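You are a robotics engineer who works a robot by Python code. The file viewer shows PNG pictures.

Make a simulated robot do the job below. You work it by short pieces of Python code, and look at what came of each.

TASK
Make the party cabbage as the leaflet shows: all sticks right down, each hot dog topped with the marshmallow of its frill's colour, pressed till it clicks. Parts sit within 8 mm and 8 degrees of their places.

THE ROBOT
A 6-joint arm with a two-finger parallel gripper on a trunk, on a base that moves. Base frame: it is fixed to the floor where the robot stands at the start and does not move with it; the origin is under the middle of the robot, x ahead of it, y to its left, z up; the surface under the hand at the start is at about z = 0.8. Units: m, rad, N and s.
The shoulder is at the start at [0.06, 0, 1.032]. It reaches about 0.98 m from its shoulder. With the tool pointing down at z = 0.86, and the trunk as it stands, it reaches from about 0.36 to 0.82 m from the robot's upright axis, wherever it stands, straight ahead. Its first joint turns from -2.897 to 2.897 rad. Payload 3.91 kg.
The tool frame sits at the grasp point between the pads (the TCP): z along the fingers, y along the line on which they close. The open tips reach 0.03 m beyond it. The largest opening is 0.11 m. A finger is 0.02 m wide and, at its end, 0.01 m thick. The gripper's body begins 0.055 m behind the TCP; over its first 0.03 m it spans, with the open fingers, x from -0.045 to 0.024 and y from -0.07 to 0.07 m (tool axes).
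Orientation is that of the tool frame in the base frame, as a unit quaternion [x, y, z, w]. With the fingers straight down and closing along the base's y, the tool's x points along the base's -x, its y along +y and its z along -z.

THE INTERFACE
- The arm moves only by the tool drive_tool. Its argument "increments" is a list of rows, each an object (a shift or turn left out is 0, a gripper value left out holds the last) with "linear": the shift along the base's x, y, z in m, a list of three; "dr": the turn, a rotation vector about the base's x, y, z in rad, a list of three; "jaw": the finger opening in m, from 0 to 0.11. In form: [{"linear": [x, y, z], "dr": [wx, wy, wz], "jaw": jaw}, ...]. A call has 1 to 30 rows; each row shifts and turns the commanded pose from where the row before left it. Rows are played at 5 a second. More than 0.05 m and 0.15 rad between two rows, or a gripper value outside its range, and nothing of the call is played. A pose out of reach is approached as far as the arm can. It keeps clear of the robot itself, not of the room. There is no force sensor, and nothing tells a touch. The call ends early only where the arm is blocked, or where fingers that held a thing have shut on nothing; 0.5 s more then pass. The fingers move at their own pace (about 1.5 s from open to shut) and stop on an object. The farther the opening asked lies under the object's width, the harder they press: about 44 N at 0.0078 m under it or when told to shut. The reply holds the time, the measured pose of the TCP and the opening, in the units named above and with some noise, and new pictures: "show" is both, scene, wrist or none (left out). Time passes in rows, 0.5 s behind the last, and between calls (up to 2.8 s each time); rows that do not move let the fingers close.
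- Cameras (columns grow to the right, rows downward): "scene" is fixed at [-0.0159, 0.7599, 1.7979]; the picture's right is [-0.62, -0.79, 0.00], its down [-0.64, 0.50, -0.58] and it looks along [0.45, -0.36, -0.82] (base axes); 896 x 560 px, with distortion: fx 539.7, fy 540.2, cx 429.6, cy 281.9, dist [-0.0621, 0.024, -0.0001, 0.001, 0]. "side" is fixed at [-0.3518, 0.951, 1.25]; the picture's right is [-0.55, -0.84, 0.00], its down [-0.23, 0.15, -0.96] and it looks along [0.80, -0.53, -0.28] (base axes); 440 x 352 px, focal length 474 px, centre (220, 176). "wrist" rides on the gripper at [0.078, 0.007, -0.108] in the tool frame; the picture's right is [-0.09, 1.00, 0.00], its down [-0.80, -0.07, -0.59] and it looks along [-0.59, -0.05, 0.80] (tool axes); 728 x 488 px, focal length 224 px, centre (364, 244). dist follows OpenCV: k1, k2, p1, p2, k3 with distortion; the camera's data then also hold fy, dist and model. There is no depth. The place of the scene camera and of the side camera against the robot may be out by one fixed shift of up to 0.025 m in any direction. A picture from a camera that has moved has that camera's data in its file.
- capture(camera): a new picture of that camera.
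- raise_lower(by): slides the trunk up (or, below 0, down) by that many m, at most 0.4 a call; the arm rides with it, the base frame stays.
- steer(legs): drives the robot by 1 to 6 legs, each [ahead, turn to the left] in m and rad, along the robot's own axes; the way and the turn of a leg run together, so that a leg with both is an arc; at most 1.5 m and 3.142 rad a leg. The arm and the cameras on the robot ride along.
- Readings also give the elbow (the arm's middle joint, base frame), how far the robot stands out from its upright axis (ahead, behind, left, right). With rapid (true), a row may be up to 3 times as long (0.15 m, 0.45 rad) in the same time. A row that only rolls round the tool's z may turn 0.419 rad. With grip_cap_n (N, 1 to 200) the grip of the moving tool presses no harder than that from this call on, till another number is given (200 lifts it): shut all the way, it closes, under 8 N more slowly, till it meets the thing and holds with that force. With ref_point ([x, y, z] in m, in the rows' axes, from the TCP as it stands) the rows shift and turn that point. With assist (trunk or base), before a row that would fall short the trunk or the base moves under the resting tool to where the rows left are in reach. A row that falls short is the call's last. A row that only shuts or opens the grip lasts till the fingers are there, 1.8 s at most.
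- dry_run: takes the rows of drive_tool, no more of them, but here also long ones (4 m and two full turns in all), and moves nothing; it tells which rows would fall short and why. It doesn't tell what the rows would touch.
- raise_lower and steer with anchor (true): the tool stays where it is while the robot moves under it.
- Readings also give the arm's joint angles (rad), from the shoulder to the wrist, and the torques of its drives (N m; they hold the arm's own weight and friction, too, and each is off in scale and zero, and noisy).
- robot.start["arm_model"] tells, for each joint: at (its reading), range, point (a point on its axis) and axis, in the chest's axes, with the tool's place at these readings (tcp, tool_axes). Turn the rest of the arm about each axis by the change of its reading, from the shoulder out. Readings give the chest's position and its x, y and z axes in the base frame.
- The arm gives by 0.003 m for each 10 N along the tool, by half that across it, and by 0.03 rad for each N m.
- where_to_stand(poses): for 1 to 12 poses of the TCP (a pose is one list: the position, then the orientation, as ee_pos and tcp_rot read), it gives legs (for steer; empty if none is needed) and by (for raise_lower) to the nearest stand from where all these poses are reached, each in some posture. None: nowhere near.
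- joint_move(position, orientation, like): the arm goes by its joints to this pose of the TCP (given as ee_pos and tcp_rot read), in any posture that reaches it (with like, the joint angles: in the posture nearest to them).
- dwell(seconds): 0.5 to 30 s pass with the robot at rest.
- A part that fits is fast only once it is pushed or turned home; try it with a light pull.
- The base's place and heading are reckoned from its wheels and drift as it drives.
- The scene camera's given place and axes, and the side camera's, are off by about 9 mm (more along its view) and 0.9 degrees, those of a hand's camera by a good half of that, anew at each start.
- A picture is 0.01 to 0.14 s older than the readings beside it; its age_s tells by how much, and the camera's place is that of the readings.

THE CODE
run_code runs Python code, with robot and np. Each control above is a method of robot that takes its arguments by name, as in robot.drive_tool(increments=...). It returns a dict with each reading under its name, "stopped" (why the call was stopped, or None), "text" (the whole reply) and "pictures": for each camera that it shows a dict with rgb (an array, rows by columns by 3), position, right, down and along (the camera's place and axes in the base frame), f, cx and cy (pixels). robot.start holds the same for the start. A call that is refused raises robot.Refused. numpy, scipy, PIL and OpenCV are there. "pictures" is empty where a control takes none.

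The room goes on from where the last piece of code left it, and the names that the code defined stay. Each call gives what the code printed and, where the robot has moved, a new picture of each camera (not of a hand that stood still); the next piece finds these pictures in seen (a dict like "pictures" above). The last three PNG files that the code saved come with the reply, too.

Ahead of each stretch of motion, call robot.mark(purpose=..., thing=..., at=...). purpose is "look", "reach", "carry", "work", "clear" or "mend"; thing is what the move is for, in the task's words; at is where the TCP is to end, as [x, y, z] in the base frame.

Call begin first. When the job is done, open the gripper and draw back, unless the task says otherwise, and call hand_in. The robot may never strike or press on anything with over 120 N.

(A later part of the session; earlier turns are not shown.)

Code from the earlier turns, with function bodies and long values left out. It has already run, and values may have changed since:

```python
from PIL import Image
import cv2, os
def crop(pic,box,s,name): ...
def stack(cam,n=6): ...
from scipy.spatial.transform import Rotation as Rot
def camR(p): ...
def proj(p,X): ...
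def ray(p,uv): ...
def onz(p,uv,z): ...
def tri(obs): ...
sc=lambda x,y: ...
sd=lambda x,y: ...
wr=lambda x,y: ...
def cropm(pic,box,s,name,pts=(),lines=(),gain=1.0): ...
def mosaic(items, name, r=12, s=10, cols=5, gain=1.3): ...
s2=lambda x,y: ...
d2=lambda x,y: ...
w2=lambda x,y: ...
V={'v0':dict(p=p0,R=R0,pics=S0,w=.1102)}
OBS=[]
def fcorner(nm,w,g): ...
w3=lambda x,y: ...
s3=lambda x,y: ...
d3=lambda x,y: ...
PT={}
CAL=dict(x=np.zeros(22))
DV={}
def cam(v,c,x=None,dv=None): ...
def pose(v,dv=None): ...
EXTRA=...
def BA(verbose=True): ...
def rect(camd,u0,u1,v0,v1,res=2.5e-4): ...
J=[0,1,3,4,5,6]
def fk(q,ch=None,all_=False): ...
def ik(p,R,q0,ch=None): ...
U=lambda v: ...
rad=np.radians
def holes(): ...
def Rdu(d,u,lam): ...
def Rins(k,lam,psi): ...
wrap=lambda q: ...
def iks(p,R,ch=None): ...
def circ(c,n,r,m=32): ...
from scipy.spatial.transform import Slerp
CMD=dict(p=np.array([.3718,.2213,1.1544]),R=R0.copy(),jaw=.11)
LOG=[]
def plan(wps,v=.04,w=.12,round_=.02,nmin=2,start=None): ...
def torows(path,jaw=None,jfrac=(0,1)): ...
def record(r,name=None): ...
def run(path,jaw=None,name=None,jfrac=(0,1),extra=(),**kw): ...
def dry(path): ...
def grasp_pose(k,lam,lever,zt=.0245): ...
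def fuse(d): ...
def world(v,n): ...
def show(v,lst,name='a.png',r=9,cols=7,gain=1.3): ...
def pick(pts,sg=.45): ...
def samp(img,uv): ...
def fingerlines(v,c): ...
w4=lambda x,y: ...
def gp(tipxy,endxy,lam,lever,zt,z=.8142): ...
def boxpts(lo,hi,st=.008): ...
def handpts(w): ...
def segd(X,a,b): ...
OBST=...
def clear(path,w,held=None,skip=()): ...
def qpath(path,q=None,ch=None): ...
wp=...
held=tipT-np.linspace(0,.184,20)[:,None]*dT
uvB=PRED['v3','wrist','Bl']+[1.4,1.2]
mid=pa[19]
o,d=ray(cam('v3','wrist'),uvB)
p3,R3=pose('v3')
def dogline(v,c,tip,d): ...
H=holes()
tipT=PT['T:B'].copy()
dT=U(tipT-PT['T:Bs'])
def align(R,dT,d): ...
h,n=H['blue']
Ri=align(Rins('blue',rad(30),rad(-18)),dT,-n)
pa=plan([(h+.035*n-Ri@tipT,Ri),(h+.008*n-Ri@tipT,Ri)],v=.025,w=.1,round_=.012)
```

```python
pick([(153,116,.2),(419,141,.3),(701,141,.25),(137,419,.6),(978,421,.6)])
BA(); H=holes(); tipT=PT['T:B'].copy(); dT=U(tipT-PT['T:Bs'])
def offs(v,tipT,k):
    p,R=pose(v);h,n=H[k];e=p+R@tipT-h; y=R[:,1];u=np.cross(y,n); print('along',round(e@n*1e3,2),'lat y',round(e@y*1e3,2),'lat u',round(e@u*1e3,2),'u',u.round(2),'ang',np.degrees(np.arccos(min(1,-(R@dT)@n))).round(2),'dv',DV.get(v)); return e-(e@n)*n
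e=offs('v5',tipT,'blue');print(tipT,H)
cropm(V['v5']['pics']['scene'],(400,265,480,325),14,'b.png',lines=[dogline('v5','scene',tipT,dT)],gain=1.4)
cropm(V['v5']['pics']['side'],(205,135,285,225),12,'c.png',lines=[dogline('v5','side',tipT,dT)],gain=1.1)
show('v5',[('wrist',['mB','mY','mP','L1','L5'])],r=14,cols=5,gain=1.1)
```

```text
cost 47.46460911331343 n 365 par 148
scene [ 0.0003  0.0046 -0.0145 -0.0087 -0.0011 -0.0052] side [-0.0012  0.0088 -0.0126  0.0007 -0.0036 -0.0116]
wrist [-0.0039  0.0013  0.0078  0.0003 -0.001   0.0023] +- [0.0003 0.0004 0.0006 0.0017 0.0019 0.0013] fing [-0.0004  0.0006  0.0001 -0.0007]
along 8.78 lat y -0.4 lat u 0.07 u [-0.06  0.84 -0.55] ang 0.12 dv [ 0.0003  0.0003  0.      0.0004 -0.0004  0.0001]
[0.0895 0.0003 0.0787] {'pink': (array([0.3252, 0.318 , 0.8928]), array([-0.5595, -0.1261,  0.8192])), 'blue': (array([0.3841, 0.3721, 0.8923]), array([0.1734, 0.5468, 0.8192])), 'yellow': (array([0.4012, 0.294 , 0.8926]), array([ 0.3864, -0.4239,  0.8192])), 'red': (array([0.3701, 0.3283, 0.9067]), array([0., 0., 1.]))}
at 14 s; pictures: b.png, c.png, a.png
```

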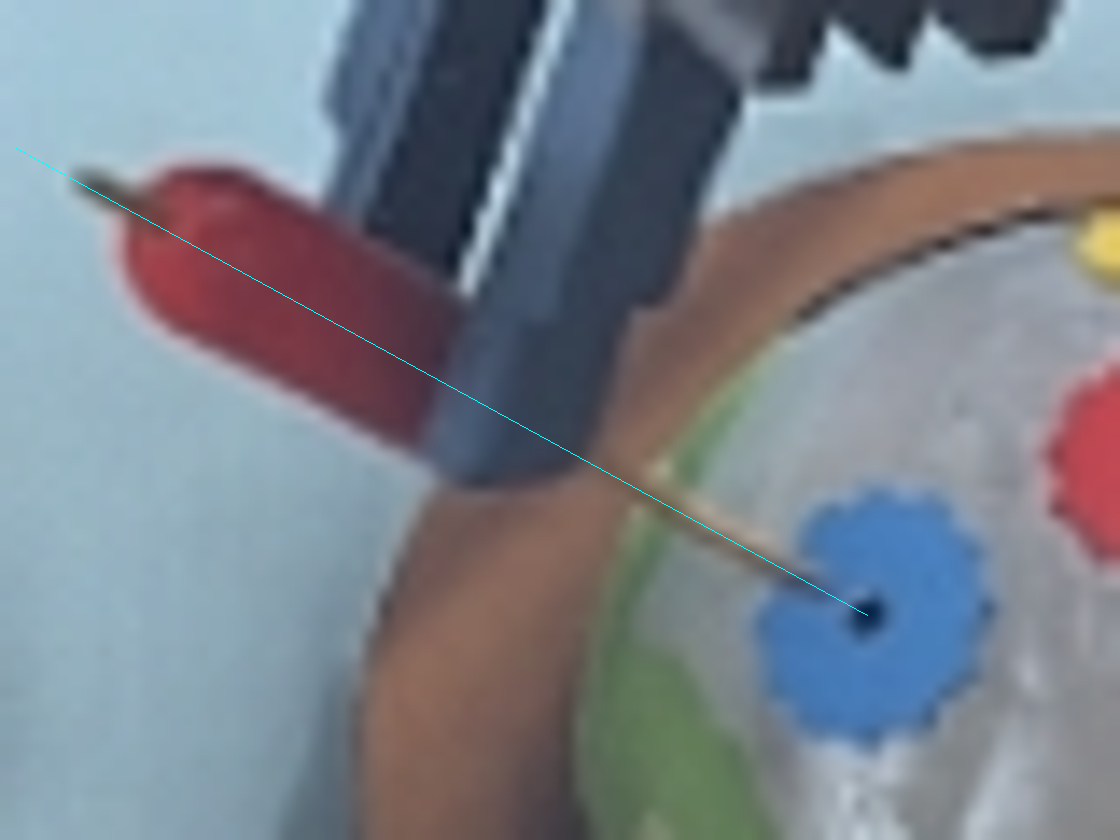

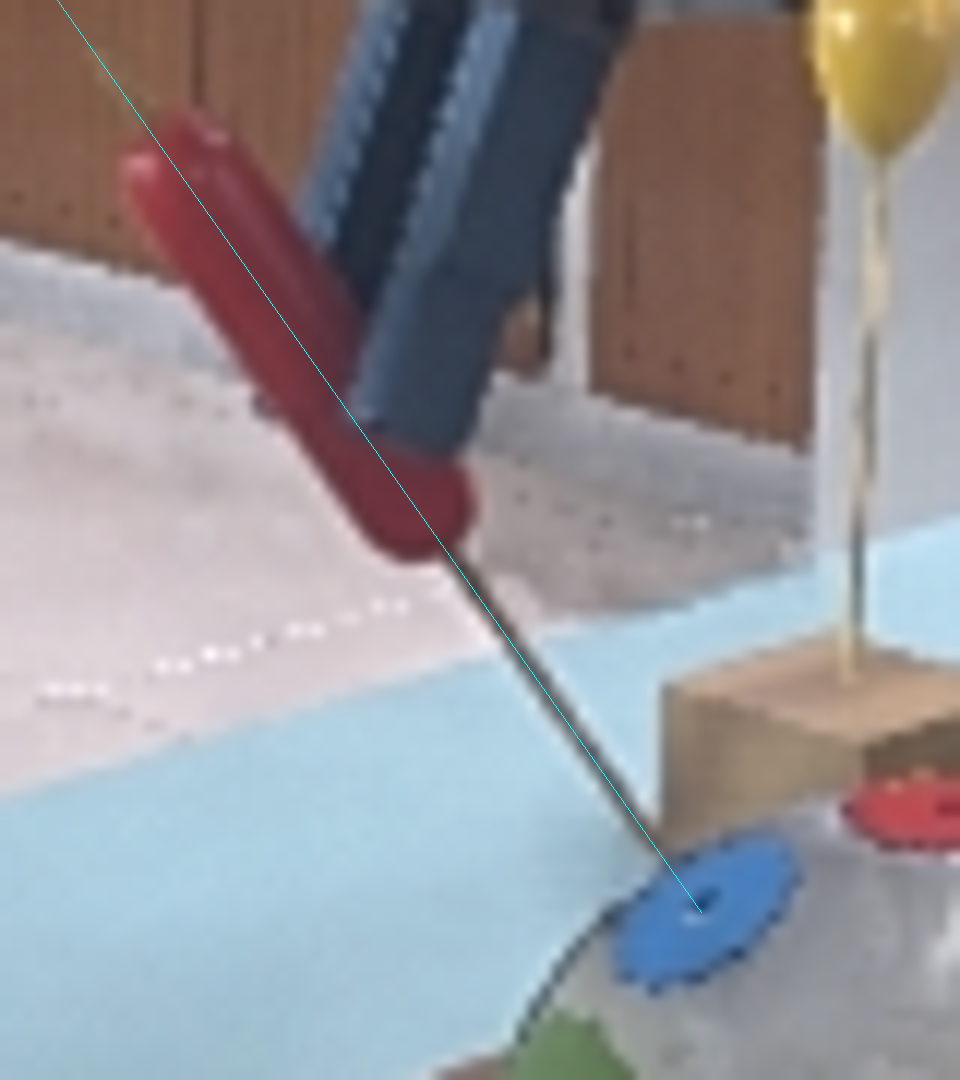

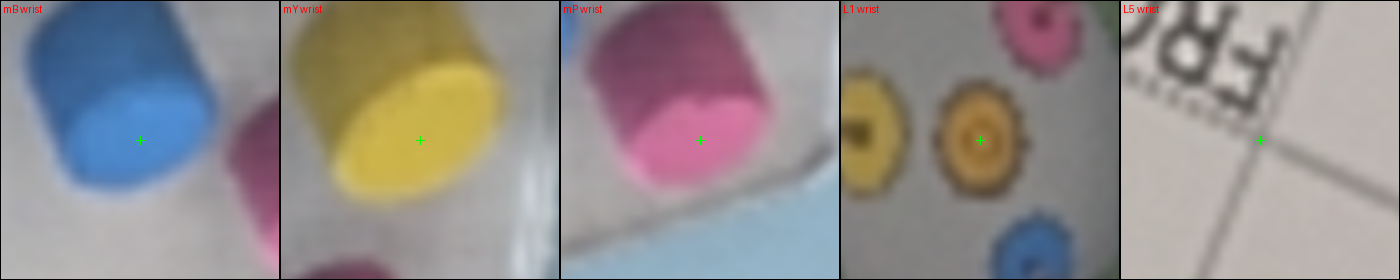

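```python
pick([(138,135,.5),(417,132,.5),(696,141,.5),(980,138,.3),(1261,139,.3)])
def jac(q,ch=None):
    p,R=fk(q,ch);Jm=[]
    for j in J:
        q2=q.copy();q2[j]+=1e-5;a,B=fk(q2,ch);Jm.append(np.r_[a-p,Rot.from_matrix(B@R.T).as_rotvec()]/1e-5)
    return np.array(Jm)
def force(i,j=-1):
    dt=(LOG[j]['tau']-LOG[i]['tau'])[J]; w=1/np.array([.5,.8,.5,.15,.15,.1]); F=np.linalg.lstsq(jac(LOG[j]['q'])[:,:3]*w[:,None],dt*w,rcond=None)[0]; print('dtau',dt.round(2),'F',F.round(1)); return F
h,n=H['blue']; i0=len(LOG)-1
robot.mark(purpose='work',thing='hot dog',at=(CMD['p']-e-.0588*n).tolist())
pa=plan([(CMD['p']-e-.004*n,CMD['R']),(CMD['p']-e-.024*n,CMD['R'])],v=.006,round_=0)
r=run(pa,name='v6');fuse(V['v6']);offs('v6',tipT,'blue');print(force(i0)@-n)
cropm(V['v6']['pics']['wrist'],(300,0,430,240),5,'a.png')
```

```text
t 16.1 stop None p [0.4041 0.4071 0.9898] w 0.0203 q [-0.7    0.387  0.     1.918  0.698  0.754 -1.281] tau [-0.54, -16.97, 0.09, -6.9, 0.31, 0.02, 0.03] chest [0.0006, 0.0009, 1.0312]
  read-cmd [ 1.  -0.2  1.7  1.6  3.9  0.1] fk-cmd [ 0.8  0.6 -0.3  0.3  5.   0.4]
  cam-cmd [ 0.4  0.6  0.5  1.   4.3 -1. ]
along -14.87 lat y -0.28 lat u 0.49 u [-0.06  0.84 -0.55] ang 0.22 dv None
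dtau [-0.59  0.91  0.4   0.06  0.01  0.02] F [-0.4  1.3 -1.8]
0.7966602698092577
at 16 s; pictures: scene, wrist, side, a.png
```

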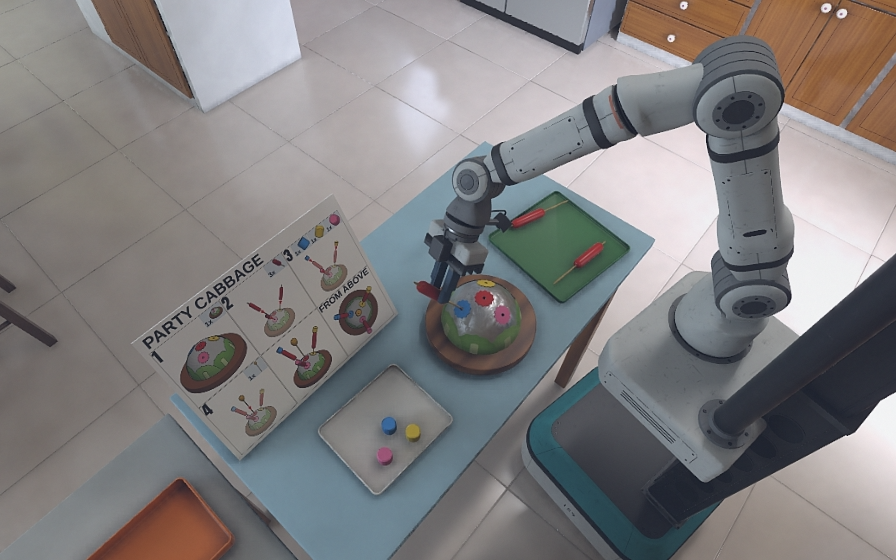

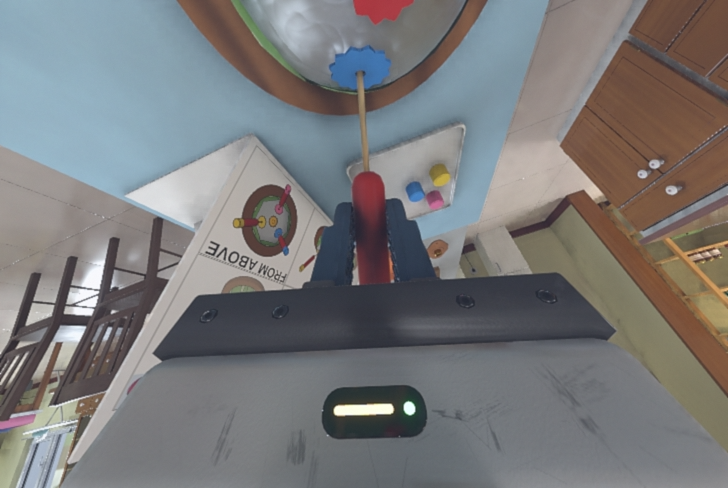

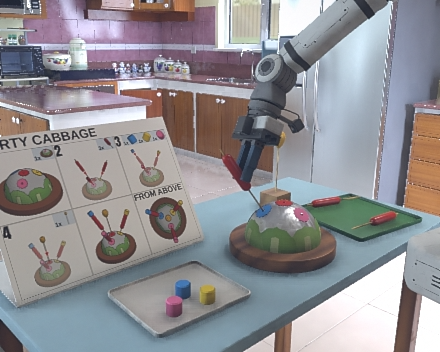

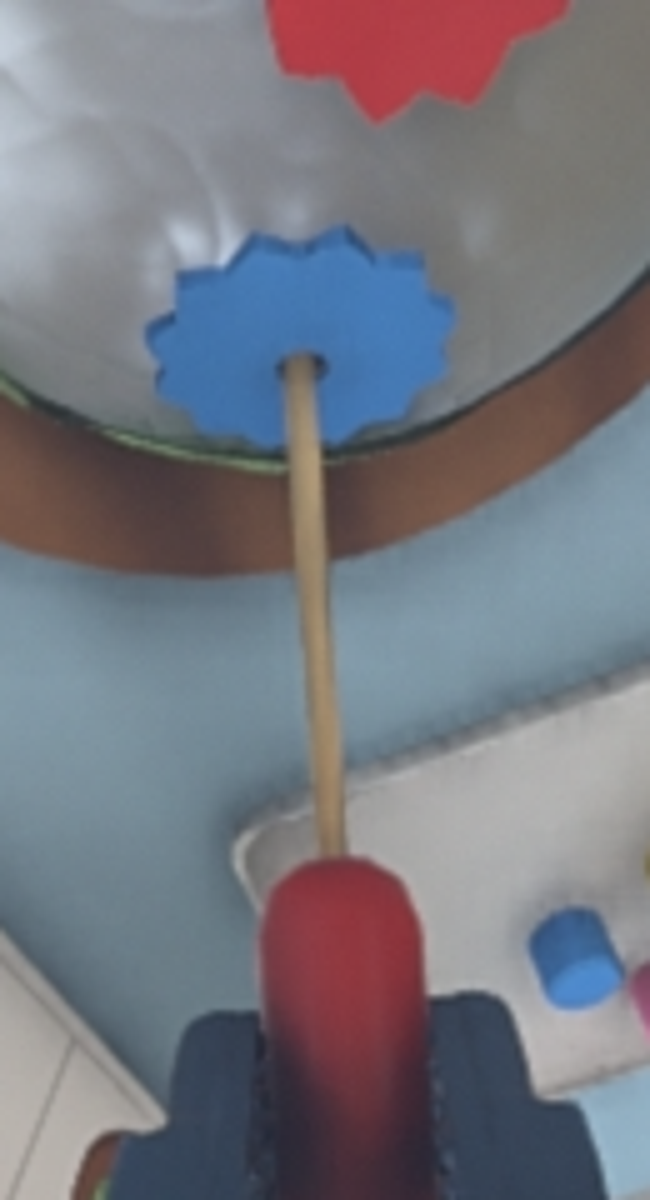

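```python
i0=len(LOG)-1
r=run(plan([(CMD['p']-.036*n,CMD['R'])],v=.006),name='v7');fuse(V['v7']);offs('v7',tipT,'blue');print(force(i0)@-n)
cropm(V['v7']['pics']['wrist'],(290,40,440,240),6,'a.png',pts=proj(cam('v7','wrist'),np.array([H[k][0] for k in H])))
```

```text
t 17.9 stop None p [0.3984 0.3883 0.9646] w 0.0203 q [-0.675  0.394  0.     1.991  0.77   0.703 -1.393] tau [2.35, -9.93, 0.01, 0.13, -1.47, 0.37, 0.0] chest [0.0003, 0.0009, 1.0315]
  read-cmd [ 1.5  0.7  5.9 10.2  4.4 -3.4] fk-cmd [ 2.4  2.7  5.8 10.3  3.1 -1.3]
  cam-cmd [ 1.5  1.4  6.2 10.7  4.1 -2.2]
along -45.18 lat y -0.45 lat u -0.27 u [-0.06  0.84 -0.55] ang 0.69 dv None
dtau [ 2.89  7.04  7.03 -1.78  0.35 -0.03] F [ -1.6  -9.6 -12.3]
15.571703660251282
at 18 s; pictures: scene, wrist, side, a.png
```

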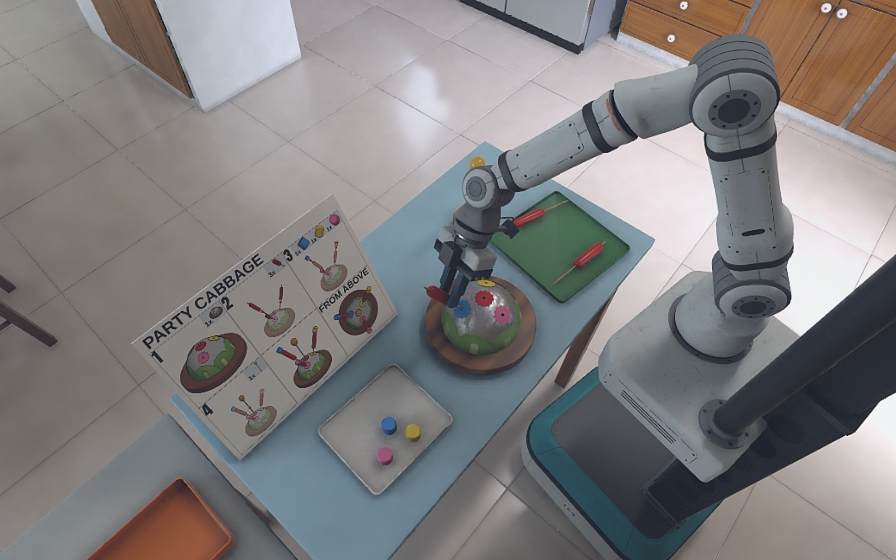

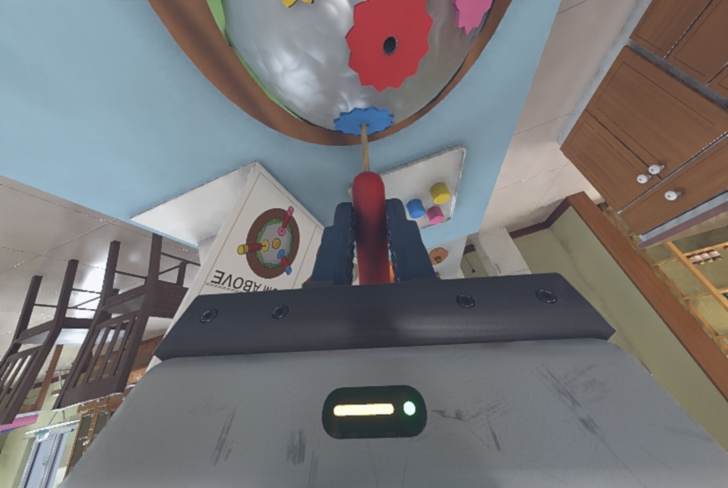

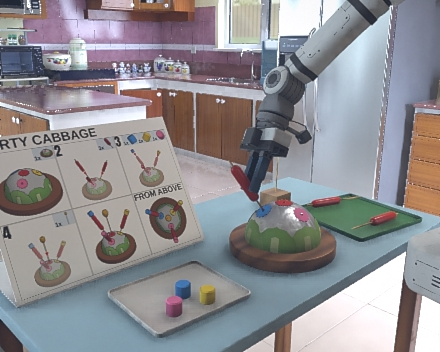

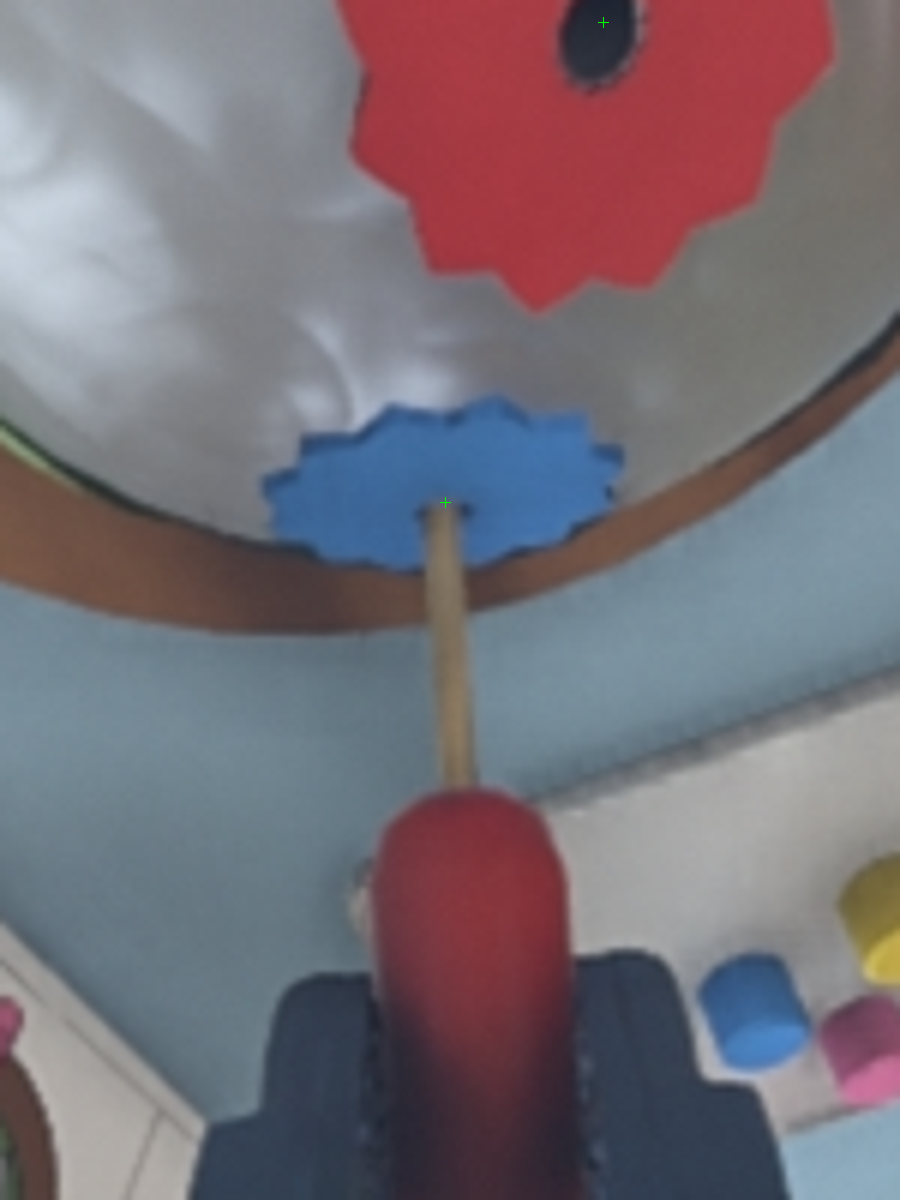

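```python
ims=[rect(cam('v0',c_),-.075,.04,0.0,.13,1e-4) for c_ in('scene','side','wrist')]
ims=[i/np.median(i.reshape(-1,3),0)*235 for i in ims]
LF=np.clip(np.average(ims,0,[1,.6,1.4]),0,255).astype(np.uint8);Image.fromarray(LF).save('a.png')
ims=[rect(cam(v,'wrist'),.06,.175,0.01,.13,1e-4) for v in('v5',)]
ims=[i/np.percentile(i.reshape(-1,3),80,axis=0)*235 for i in ims]
Image.fromarray(np.clip(np.mean(ims,0),0,255).astype(np.uint8)).save('b.png')
cw=cam('v0','wrist');cs=cam('v0','scene')
for zz in(.82,.825):
    print([np.linalg.norm(onz(cw,wr(*a),zz)[:2]-PT['red'][:2]).round(4) for a in[(768,460),(1090,88),(1316,335),(1000,706)]],[np.linalg.norm(onz(cs,sc(*a),zz)[:2]-PT['red'][:2]).round(4) for a in[(79,900),(632,915),(345,671)]])
```

```text
[np.float64(0.1141), np.float64(0.1147), np.float64(0.1161), np.float64(0.1159)] [np.float64(0.1136), np.float64(0.1156), np.float64(0.119)]
[np.float64(0.114), np.float64(0.1141), np.float64(0.1138), np.float64(0.1138)] [np.float64(0.1135), np.float64(0.1146), np.float64(0.1154)]
at 18 s; pictures: a.png, b.png
```

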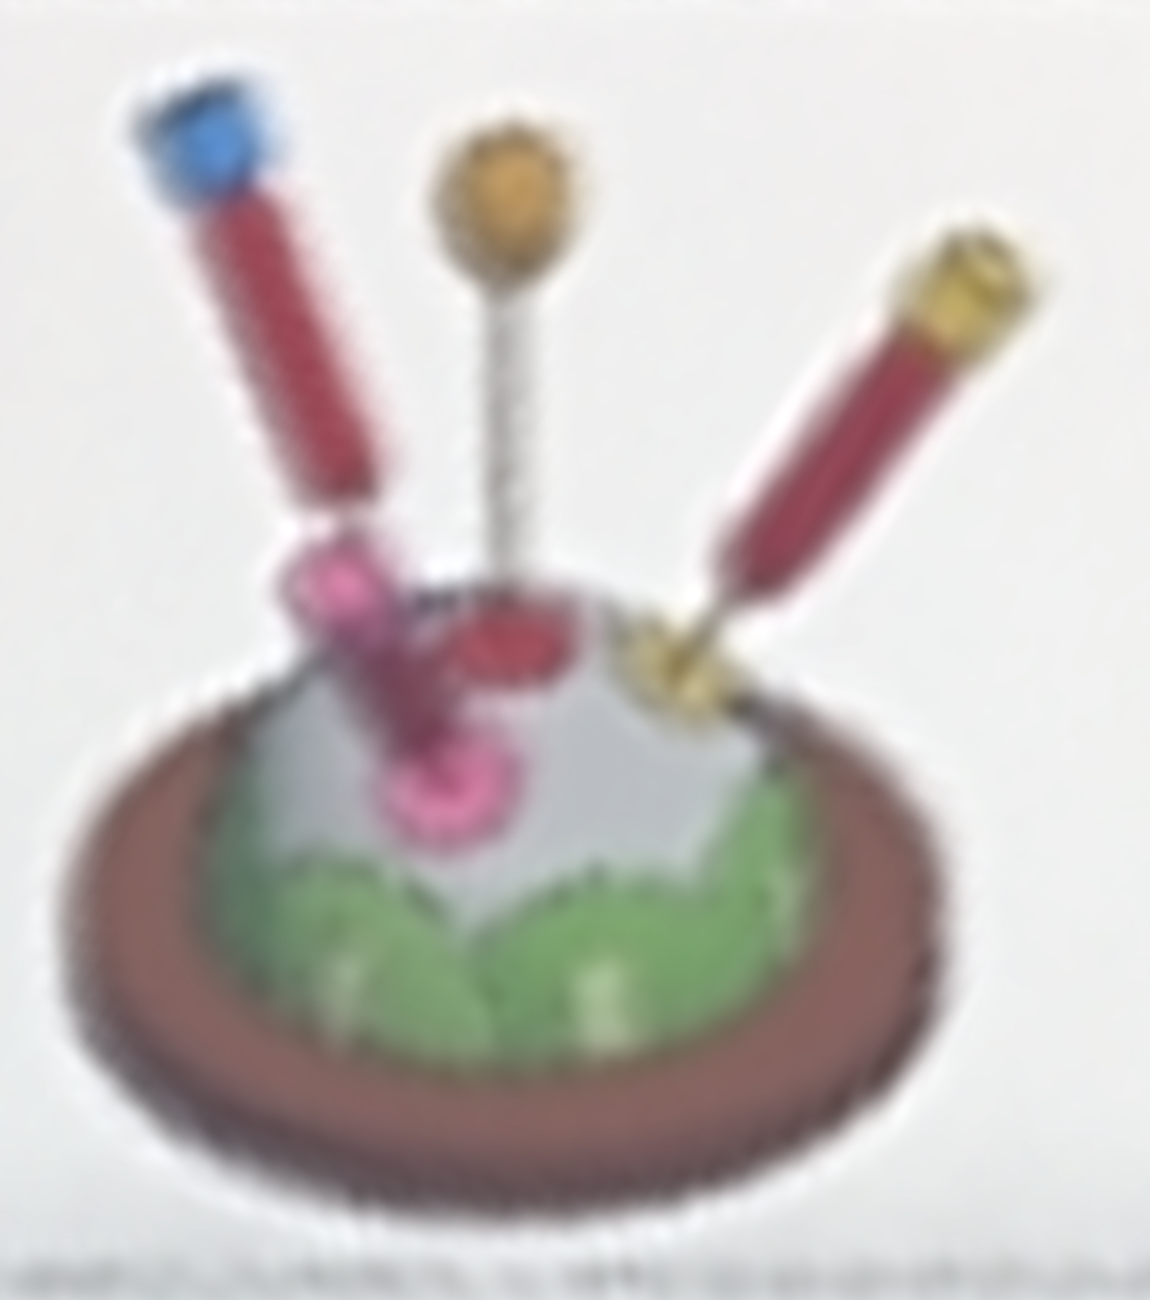

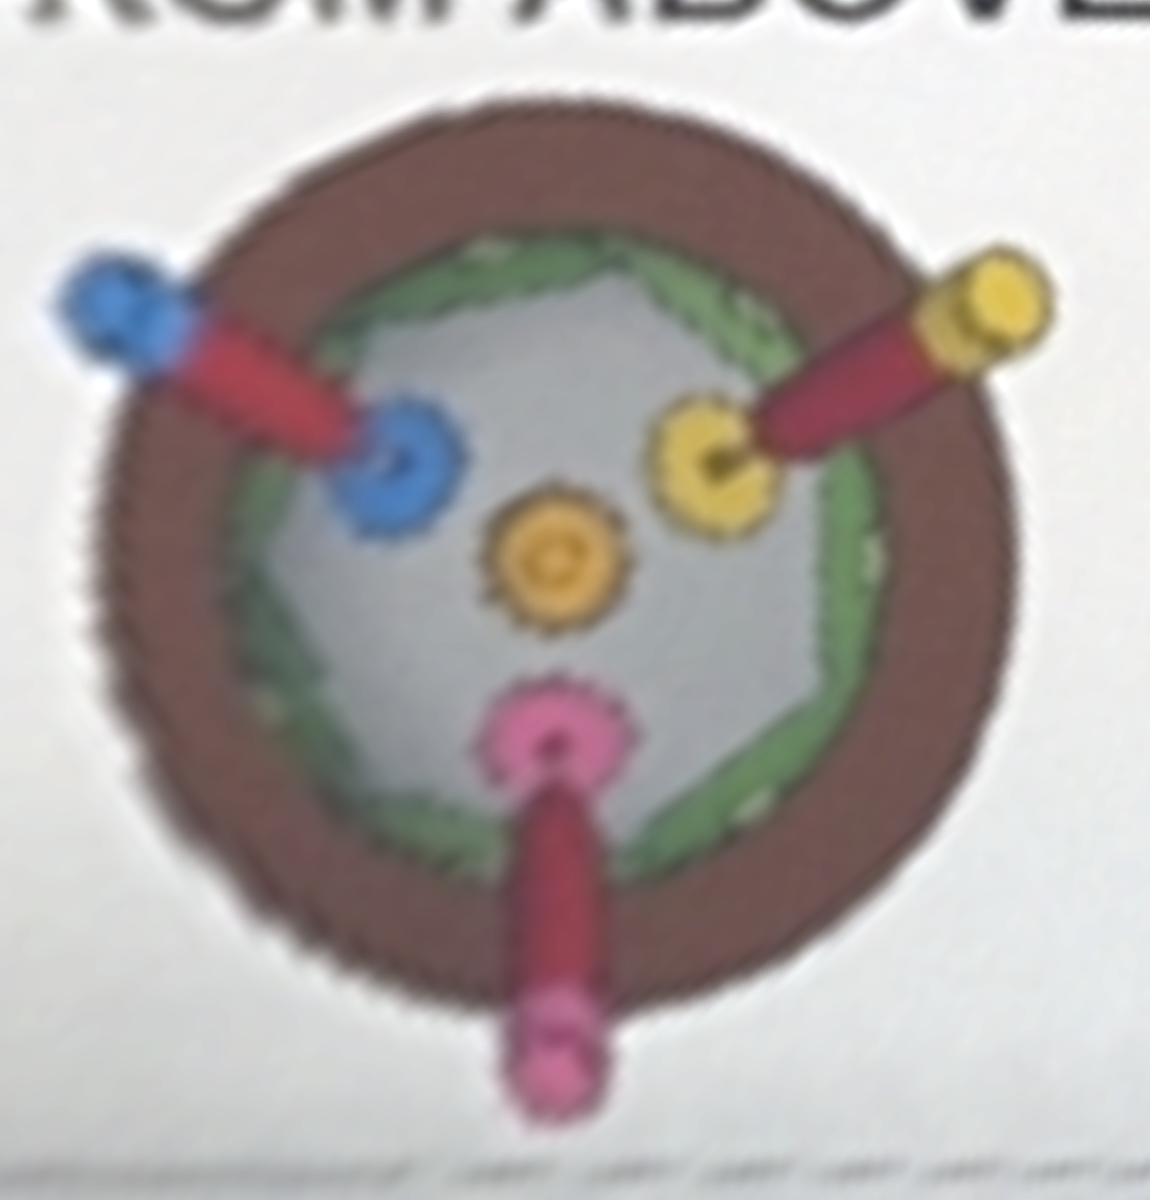

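```python
def axial(v,uv,tipT,dT):
    p,R=pose(v);o,d=ray(cam(v,'wrist'),uv);o=R.T@(o-p);d=R.T@d
    s=np.linalg.lstsq(np.c_[-dT,-d],o-tipT,rcond=None)[0];return s[0]
print('hole at',axial('v7',(364,125.3),tipT,dT),'sausage end',axial('v7',(367,171.5),tipT,dT))
def shift(a,b,c,box):
    g=lambda v:cv2.cvtColor(V[v]['pics'][c]['rgb'],cv2.COLOR_RGB2GRAY)[box[1]:box[3],box[0]:box[2]].astype(np.float32)
    cc,Wm=cv2.findTransformECC(g(a),g(b),np.eye(2,3,dtype=np.float32),cv2.MOTION_TRANSLATION,(3,100,1e-6),None,3);return Wm[:,2].round(2),round(cc,3)
def cabshift(v): print('cab shift px',shift('v0',v,'side',(235,228,340,278)),shift('v0',v,'scene',(450,330,540,380)))
cabshift('v7')
r=run(plan([(CMD['p']-.0035*n,CMD['R'])],v=.004),name='v8');fuse(V['v8']);offs('v8',tipT,'blue');print(force(i0)@-n);cabshift('v8')
print(shift('v7','v8','wrist',(330,100,400,145)),shift('v7','v8','wrist',(355,165,385,195)))
cropm(V['v8']['pics']['wrist'],(290,40,440,240),6,'a.png',pts=proj(cam('v8','wrist'),np.array([H[k][0] for k in H])))
```

```text
hole at 0.04642761271174493 sausage end 0.07477039210455948
cab shift px (array([-0.04,  0.02], dtype=float32), 0.998) (array([-0.08,  0.03], dtype=float32), 0.998)
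t 18.6 stop None p [0.398  0.3877 0.9659] w 0.0203 q [-0.672  0.389  0.     2.004  0.787  0.691 -1.412] tau [2.99, -6.3, 0.17, 4.04, -2.41, 0.57, -0.02] chest [-0.0, 0.001, 1.0314]
  read-cmd [ 1.7  2.  10.1 18.7 -1.6 -4.1] fk-cmd [ 2.2  2.7  7.8 17.5 -2.9 -5.9]
  cam-cmd [ 2.7  2.6  8.2 19.3 -1.8 -6.6]
along -45.87 lat y -0.62 lat u -0.12 u [-0.05  0.84 -0.55] ang 1.16 dv None
dtau [ 3.53 10.67 10.94 -2.72  0.55 -0.05] F [ -3.3 -13.7 -19.4]
23.92455536264964
cab shift px (array([-0.04,  0.02], dtype=float32), 0.998) (array([-0.08,  0.03], dtype=float32), 0.998)
(array([0.11, 0.28], dtype=float32), 0.976) (array([-0.1 , -0.05], dtype=float32), 0.991)
at 19 s; pictures: scene, wrist, side, a.png
```

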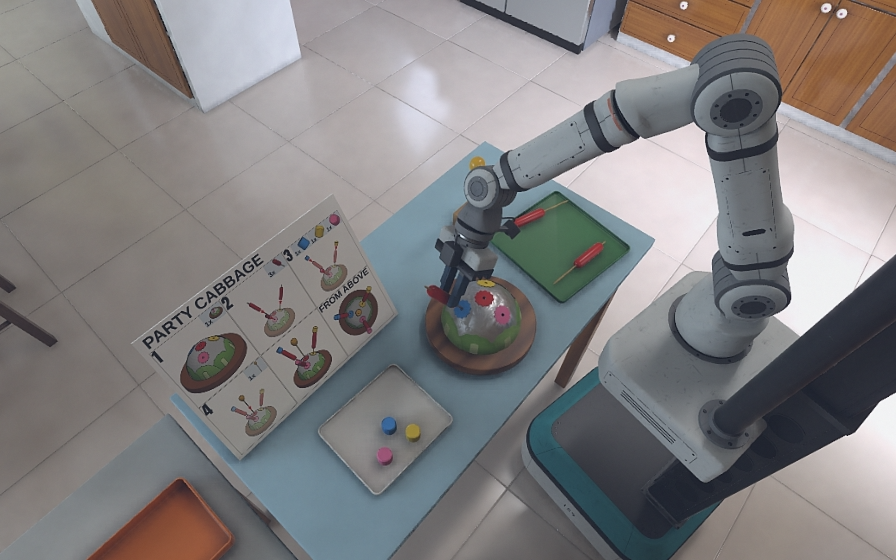

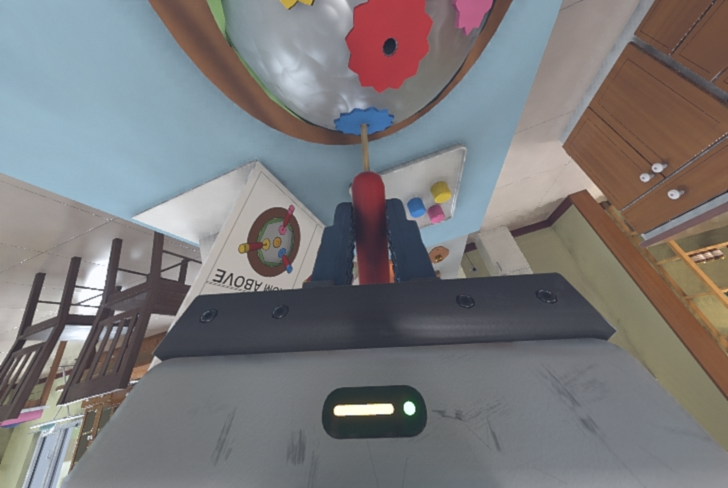

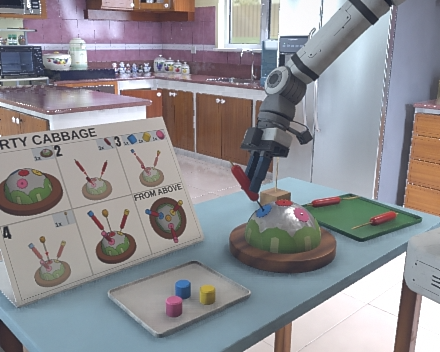

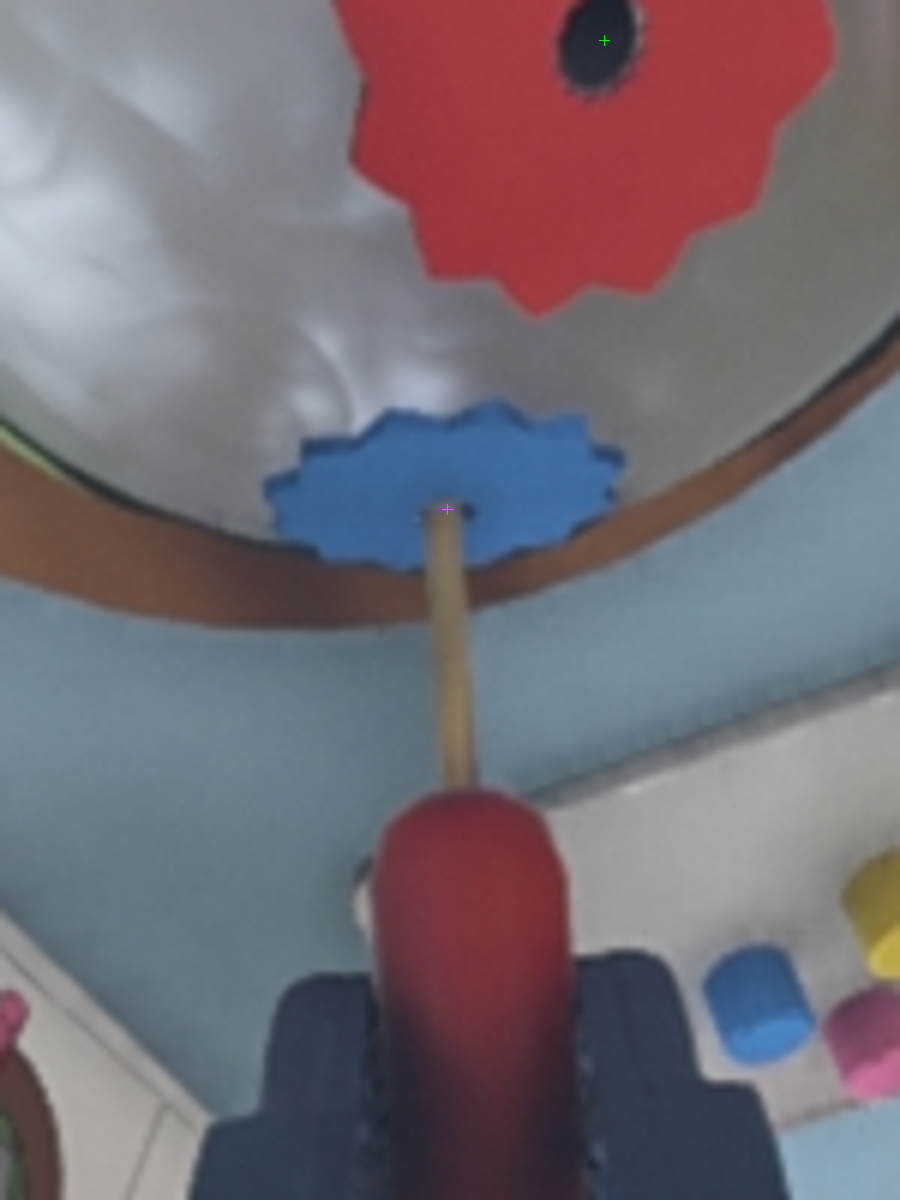

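```python
r=run(plan([(CMD['p']+.0108*n,CMD['R'])],v=.006),name='v9');fuse(V['v9']);offs('v9',tipT,'blue');print(force(i0)@-n);cabshift('v9')
print(shift('v7','v9','wrist',(330,100,400,145)),shift('v7','v9','wrist',(355,165,385,195)))
cropm(V['v9']['pics']['wrist'],(290,20,440,220),6,'a.png',pts=proj(cam('v9','wrist'),np.array([H[k][0] for k in H])))
```

```text
t 19.6 stop None p [0.3982 0.3904 0.9649] w 0.0203 q [-0.682  0.393  0.     1.988  0.75   0.702 -1.368] tau [0.07, -17.51, 0.11, -6.76, 0.17, 0.24, 0.01] chest [0.0006, 0.0009, 1.031]
  read-cmd [ 0.1 -1.2  0.3  0.  -0.1 -0.7] fk-cmd [ 0.1 -0.4 -0.5 -1.2  2.1 -2.2]
  cam-cmd [-0.5 -0.2  0.5  0.3  2.  -1.6]
along -44.64 lat y 0.18 lat u -0.11 u [-0.06  0.84 -0.55] ang 0.12 dv None
dtau [ 0.61 -0.54  0.14 -0.14  0.22 -0.02] F [-0.5 -2.2  1.7]
-0.0704295001777182
cab shift px (array([-0.05,  0.03], dtype=float32), 0.997) (array([-0.05,  0.  ], dtype=float32), 0.998)
(array([-0.86, -1.17], dtype=float32), 0.946) (array([-0.06,  0.13], dtype=float32), 0.994)
at 20 s; pictures: scene, wrist, side, a.png
```

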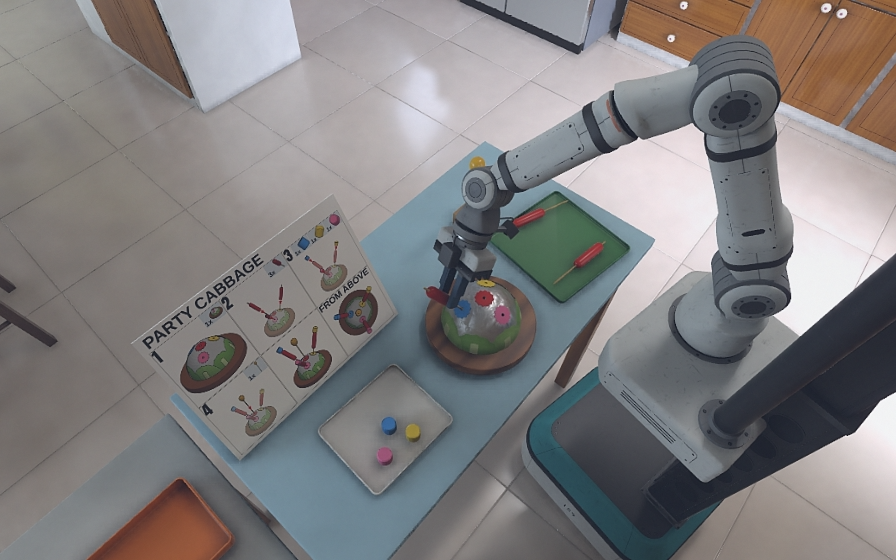

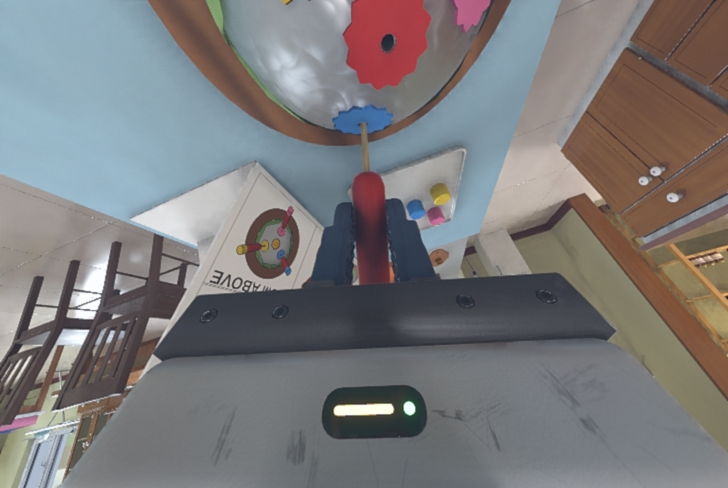

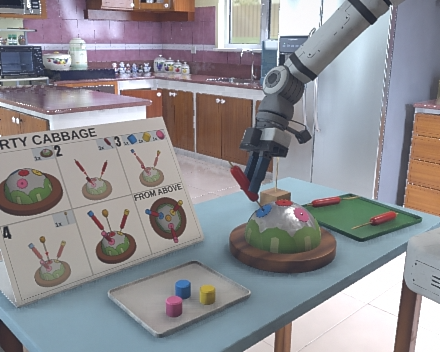

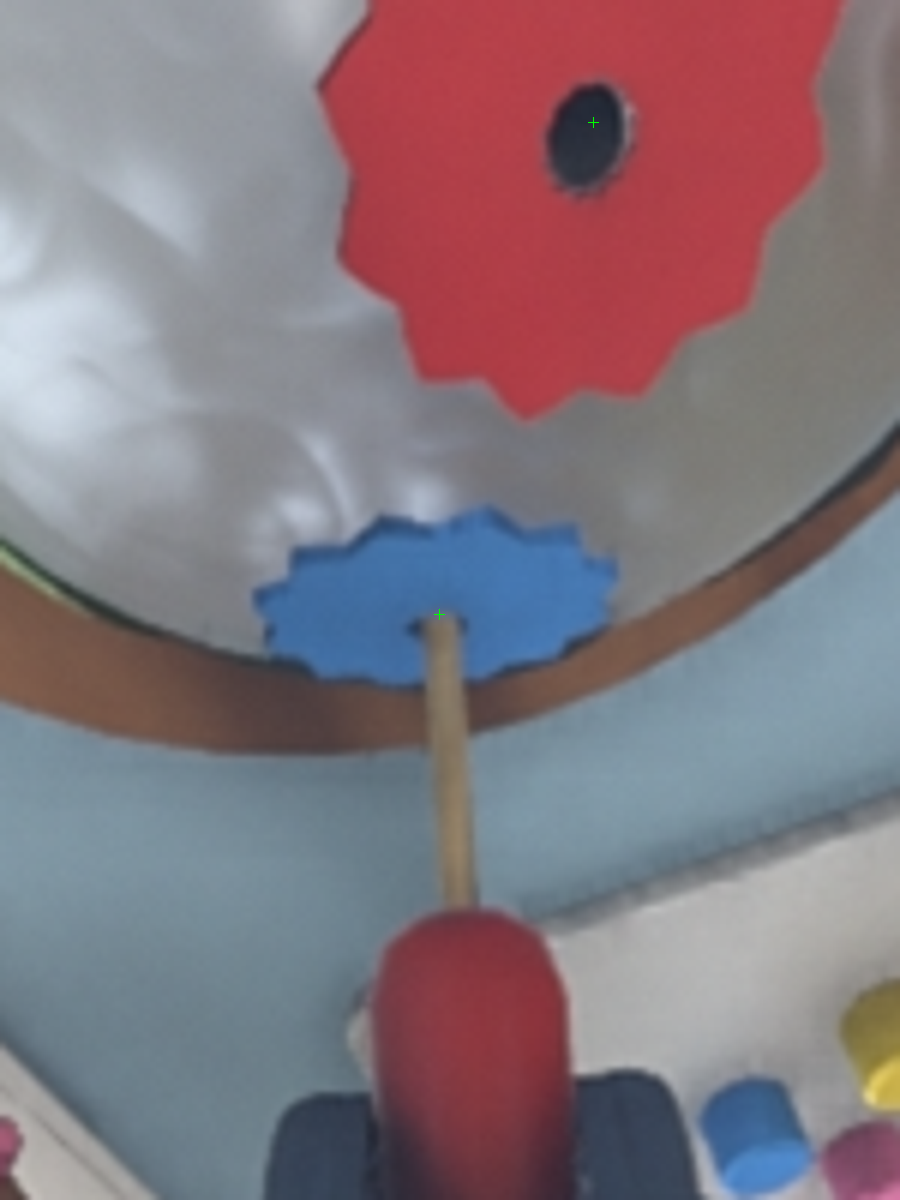

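```python
OBS.append(('v9','wrist','red',np.array([290+589/6,20+137/6]),.3));OBS.append(('v9','wrist','blue',np.array([290+436/6,20+625/6]),.3))
OBS.append(('v6','wrist','blue',np.array([300+303/5,367/5]),.3))
BA();H=holes();print(H,PT['Cl'],PT['Cs'])
cropm(V['v3']['pics']['wrist'],(455,120,555,280),8,'a.png',gain=1.5)
cropm(V['v4']['pics']['wrist'],(0,40,110,130),10,'b.png',gain=1.3)
cropm(V['v0']['pics']['side'],(330,205,430,250),12,'c.png',gain=1.3)
```

```text
cost 51.051347107170145 n 393 par 160
scene [-0.0004  0.0051 -0.0139 -0.0083 -0.0015 -0.0046] side [-0.0018  0.0096 -0.0124  0.001  -0.0035 -0.0108]
wrist [-0.004   0.0012  0.0075 -0.0006 -0.0005  0.0026] +- [0.0003 0.0004 0.0006 0.0015 0.0017 0.0012] fing [-0.0004  0.0007  0.     -0.0007]
{'pink': (array([0.3252, 0.3182, 0.8928]), array([-0.5595, -0.1262,  0.8192])), 'blue': (array([0.3842, 0.3726, 0.8925]), array([0.1734, 0.5468, 0.8192])), 'yellow': (array([0.4013, 0.2942, 0.8926]), array([ 0.3862, -0.4241,  0.8192])), 'red': (array([0.3702, 0.3286, 0.9068]), array([0., 0., 1.]))} [ 0.5005 -0.0687  0.8137] [0.5267 0.1113 0.8142]
at 20 s; pictures: a.png, b.png, c.png
```

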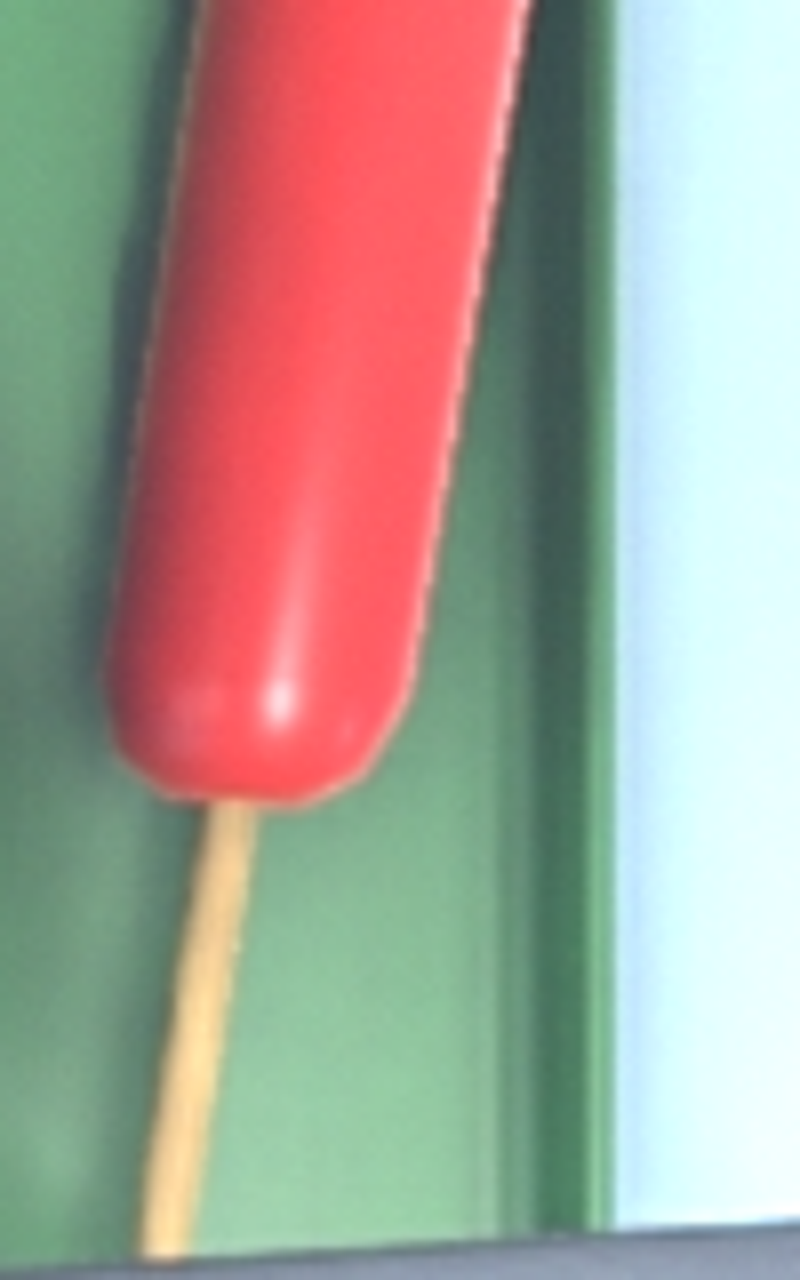

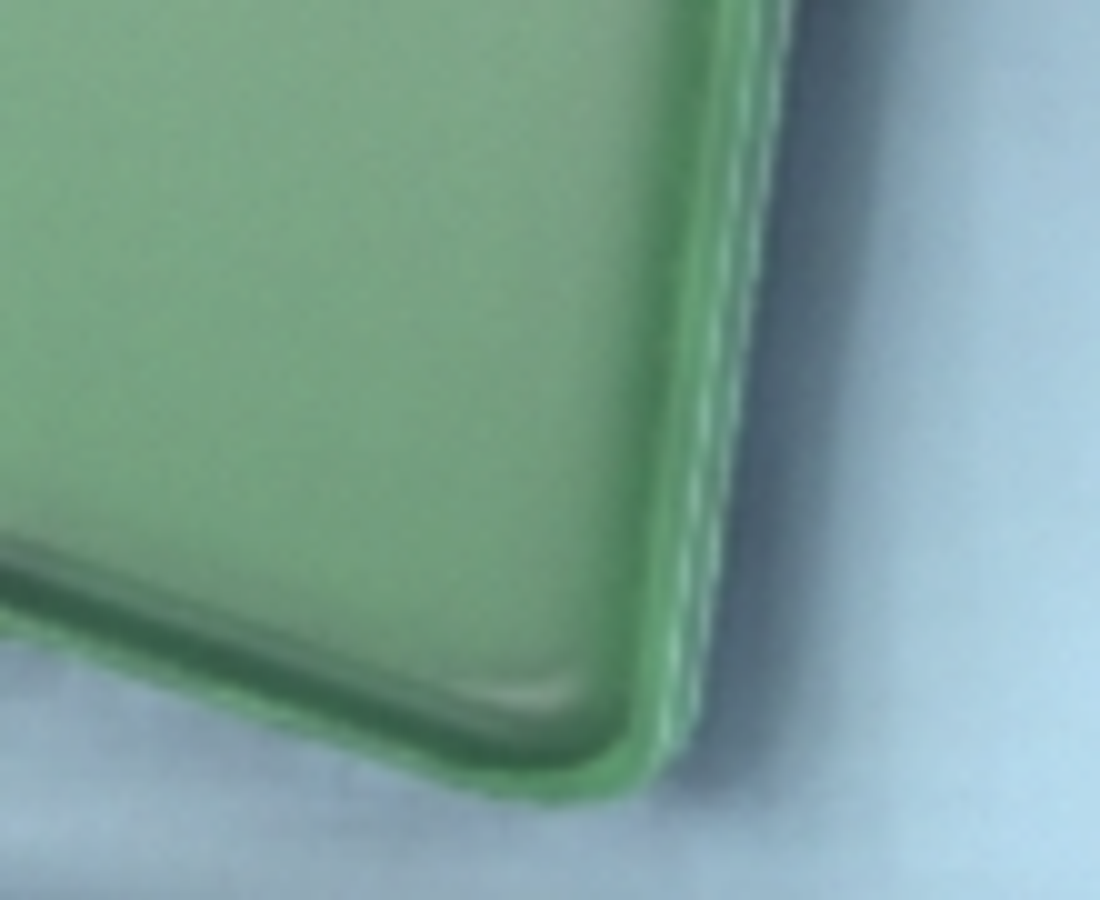

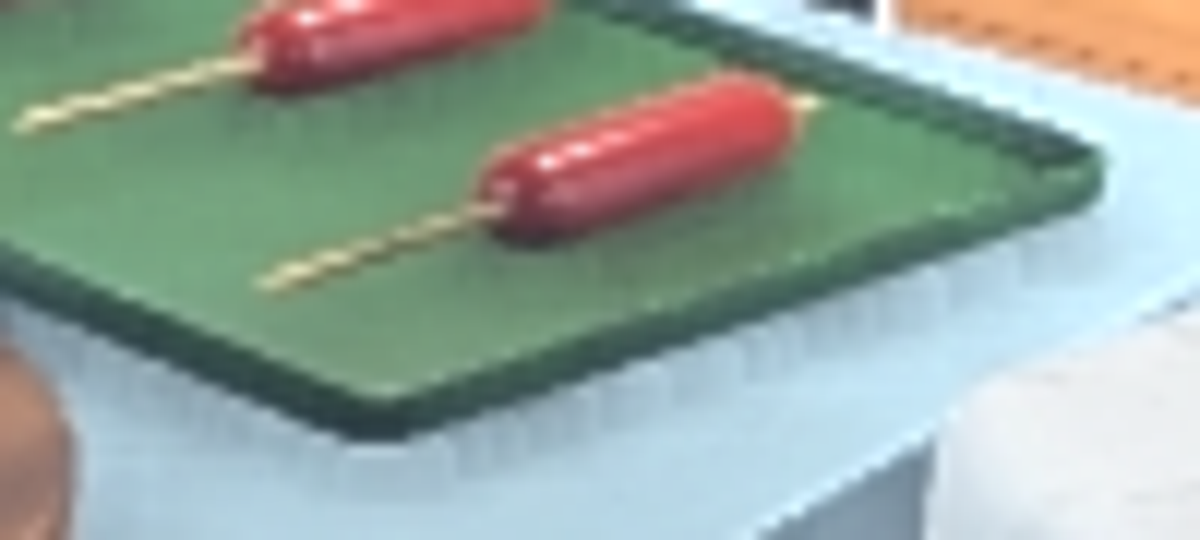

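```python
cw=cam('v3','wrist');print([onz(cw,(455+u/8,120+500/8),z_) for u,z_ in((500,.803),(588,.808),(612,.808))])
h,n=H['blue']
OBST['dogB']=(h+.04*n,h+.108*n,.011);OBST['tipB']=(h,h+.137*n,.002)
pgC,RgC=gp(PT['Cl'][:2],PT['Cs'][:2],25,.097,.0255);print(pgC)
p_s=CMD['p']-.0013*n; Rs=CMD['R']; uI=Rs@np.array([.5,0,-.866])
sl=Slerp([0,1],Rot.from_matrix([Rs,RgC]))
wp=[(p_s+.03*uI+[0,0,.012],Rs),(np.array([.42,.27,1.01]),sl(.25).as_matrix()),(np.array([.475,.08,.96]),sl(.85).as_matrix()),(pgC+[-.003,0,.04],RgC)]
pa=plan(wp,start=(p_s,Rs),round_=.025)
clear(pa,.034);qpath(pa);clear([(pgC,RgC)],.03)
```

```text
[array([0.5375, 0.0278, 0.803 ]), array([0.5414, 0.0268, 0.808 ]), array([0.5433, 0.0267, 0.808 ])]
[0.516  0.038  0.8373]
{'cab': (0.051, 0), 'bal': (0.025, 10), 'bstick': (0.042, 11), 'block': (0.067, 13), 'dogB': (0.007, 0), 'tipB': (0.016, 0), 'leaf': (0.138, 0), 'table': (0.043, 13)}
qend [-0.26  0.56  0.    1.99 -0.55  0.85 -0.75] margin [2.19 1.5  0.53 2.13 1.06 1.64] min|q6| 0.72 maxstep 0.13
{'cab': (0.151, 0), 'bal': (0.016, 0), 'bstick': (0.034, 0), 'block': (0.039, 0), 'dogB': (0.258, 0), 'tipB': (0.253, 0), 'leaf': (0.288, 0), 'table': (0.003, 0)}
at 20 s; pictures: none, as the robot has not moved
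```

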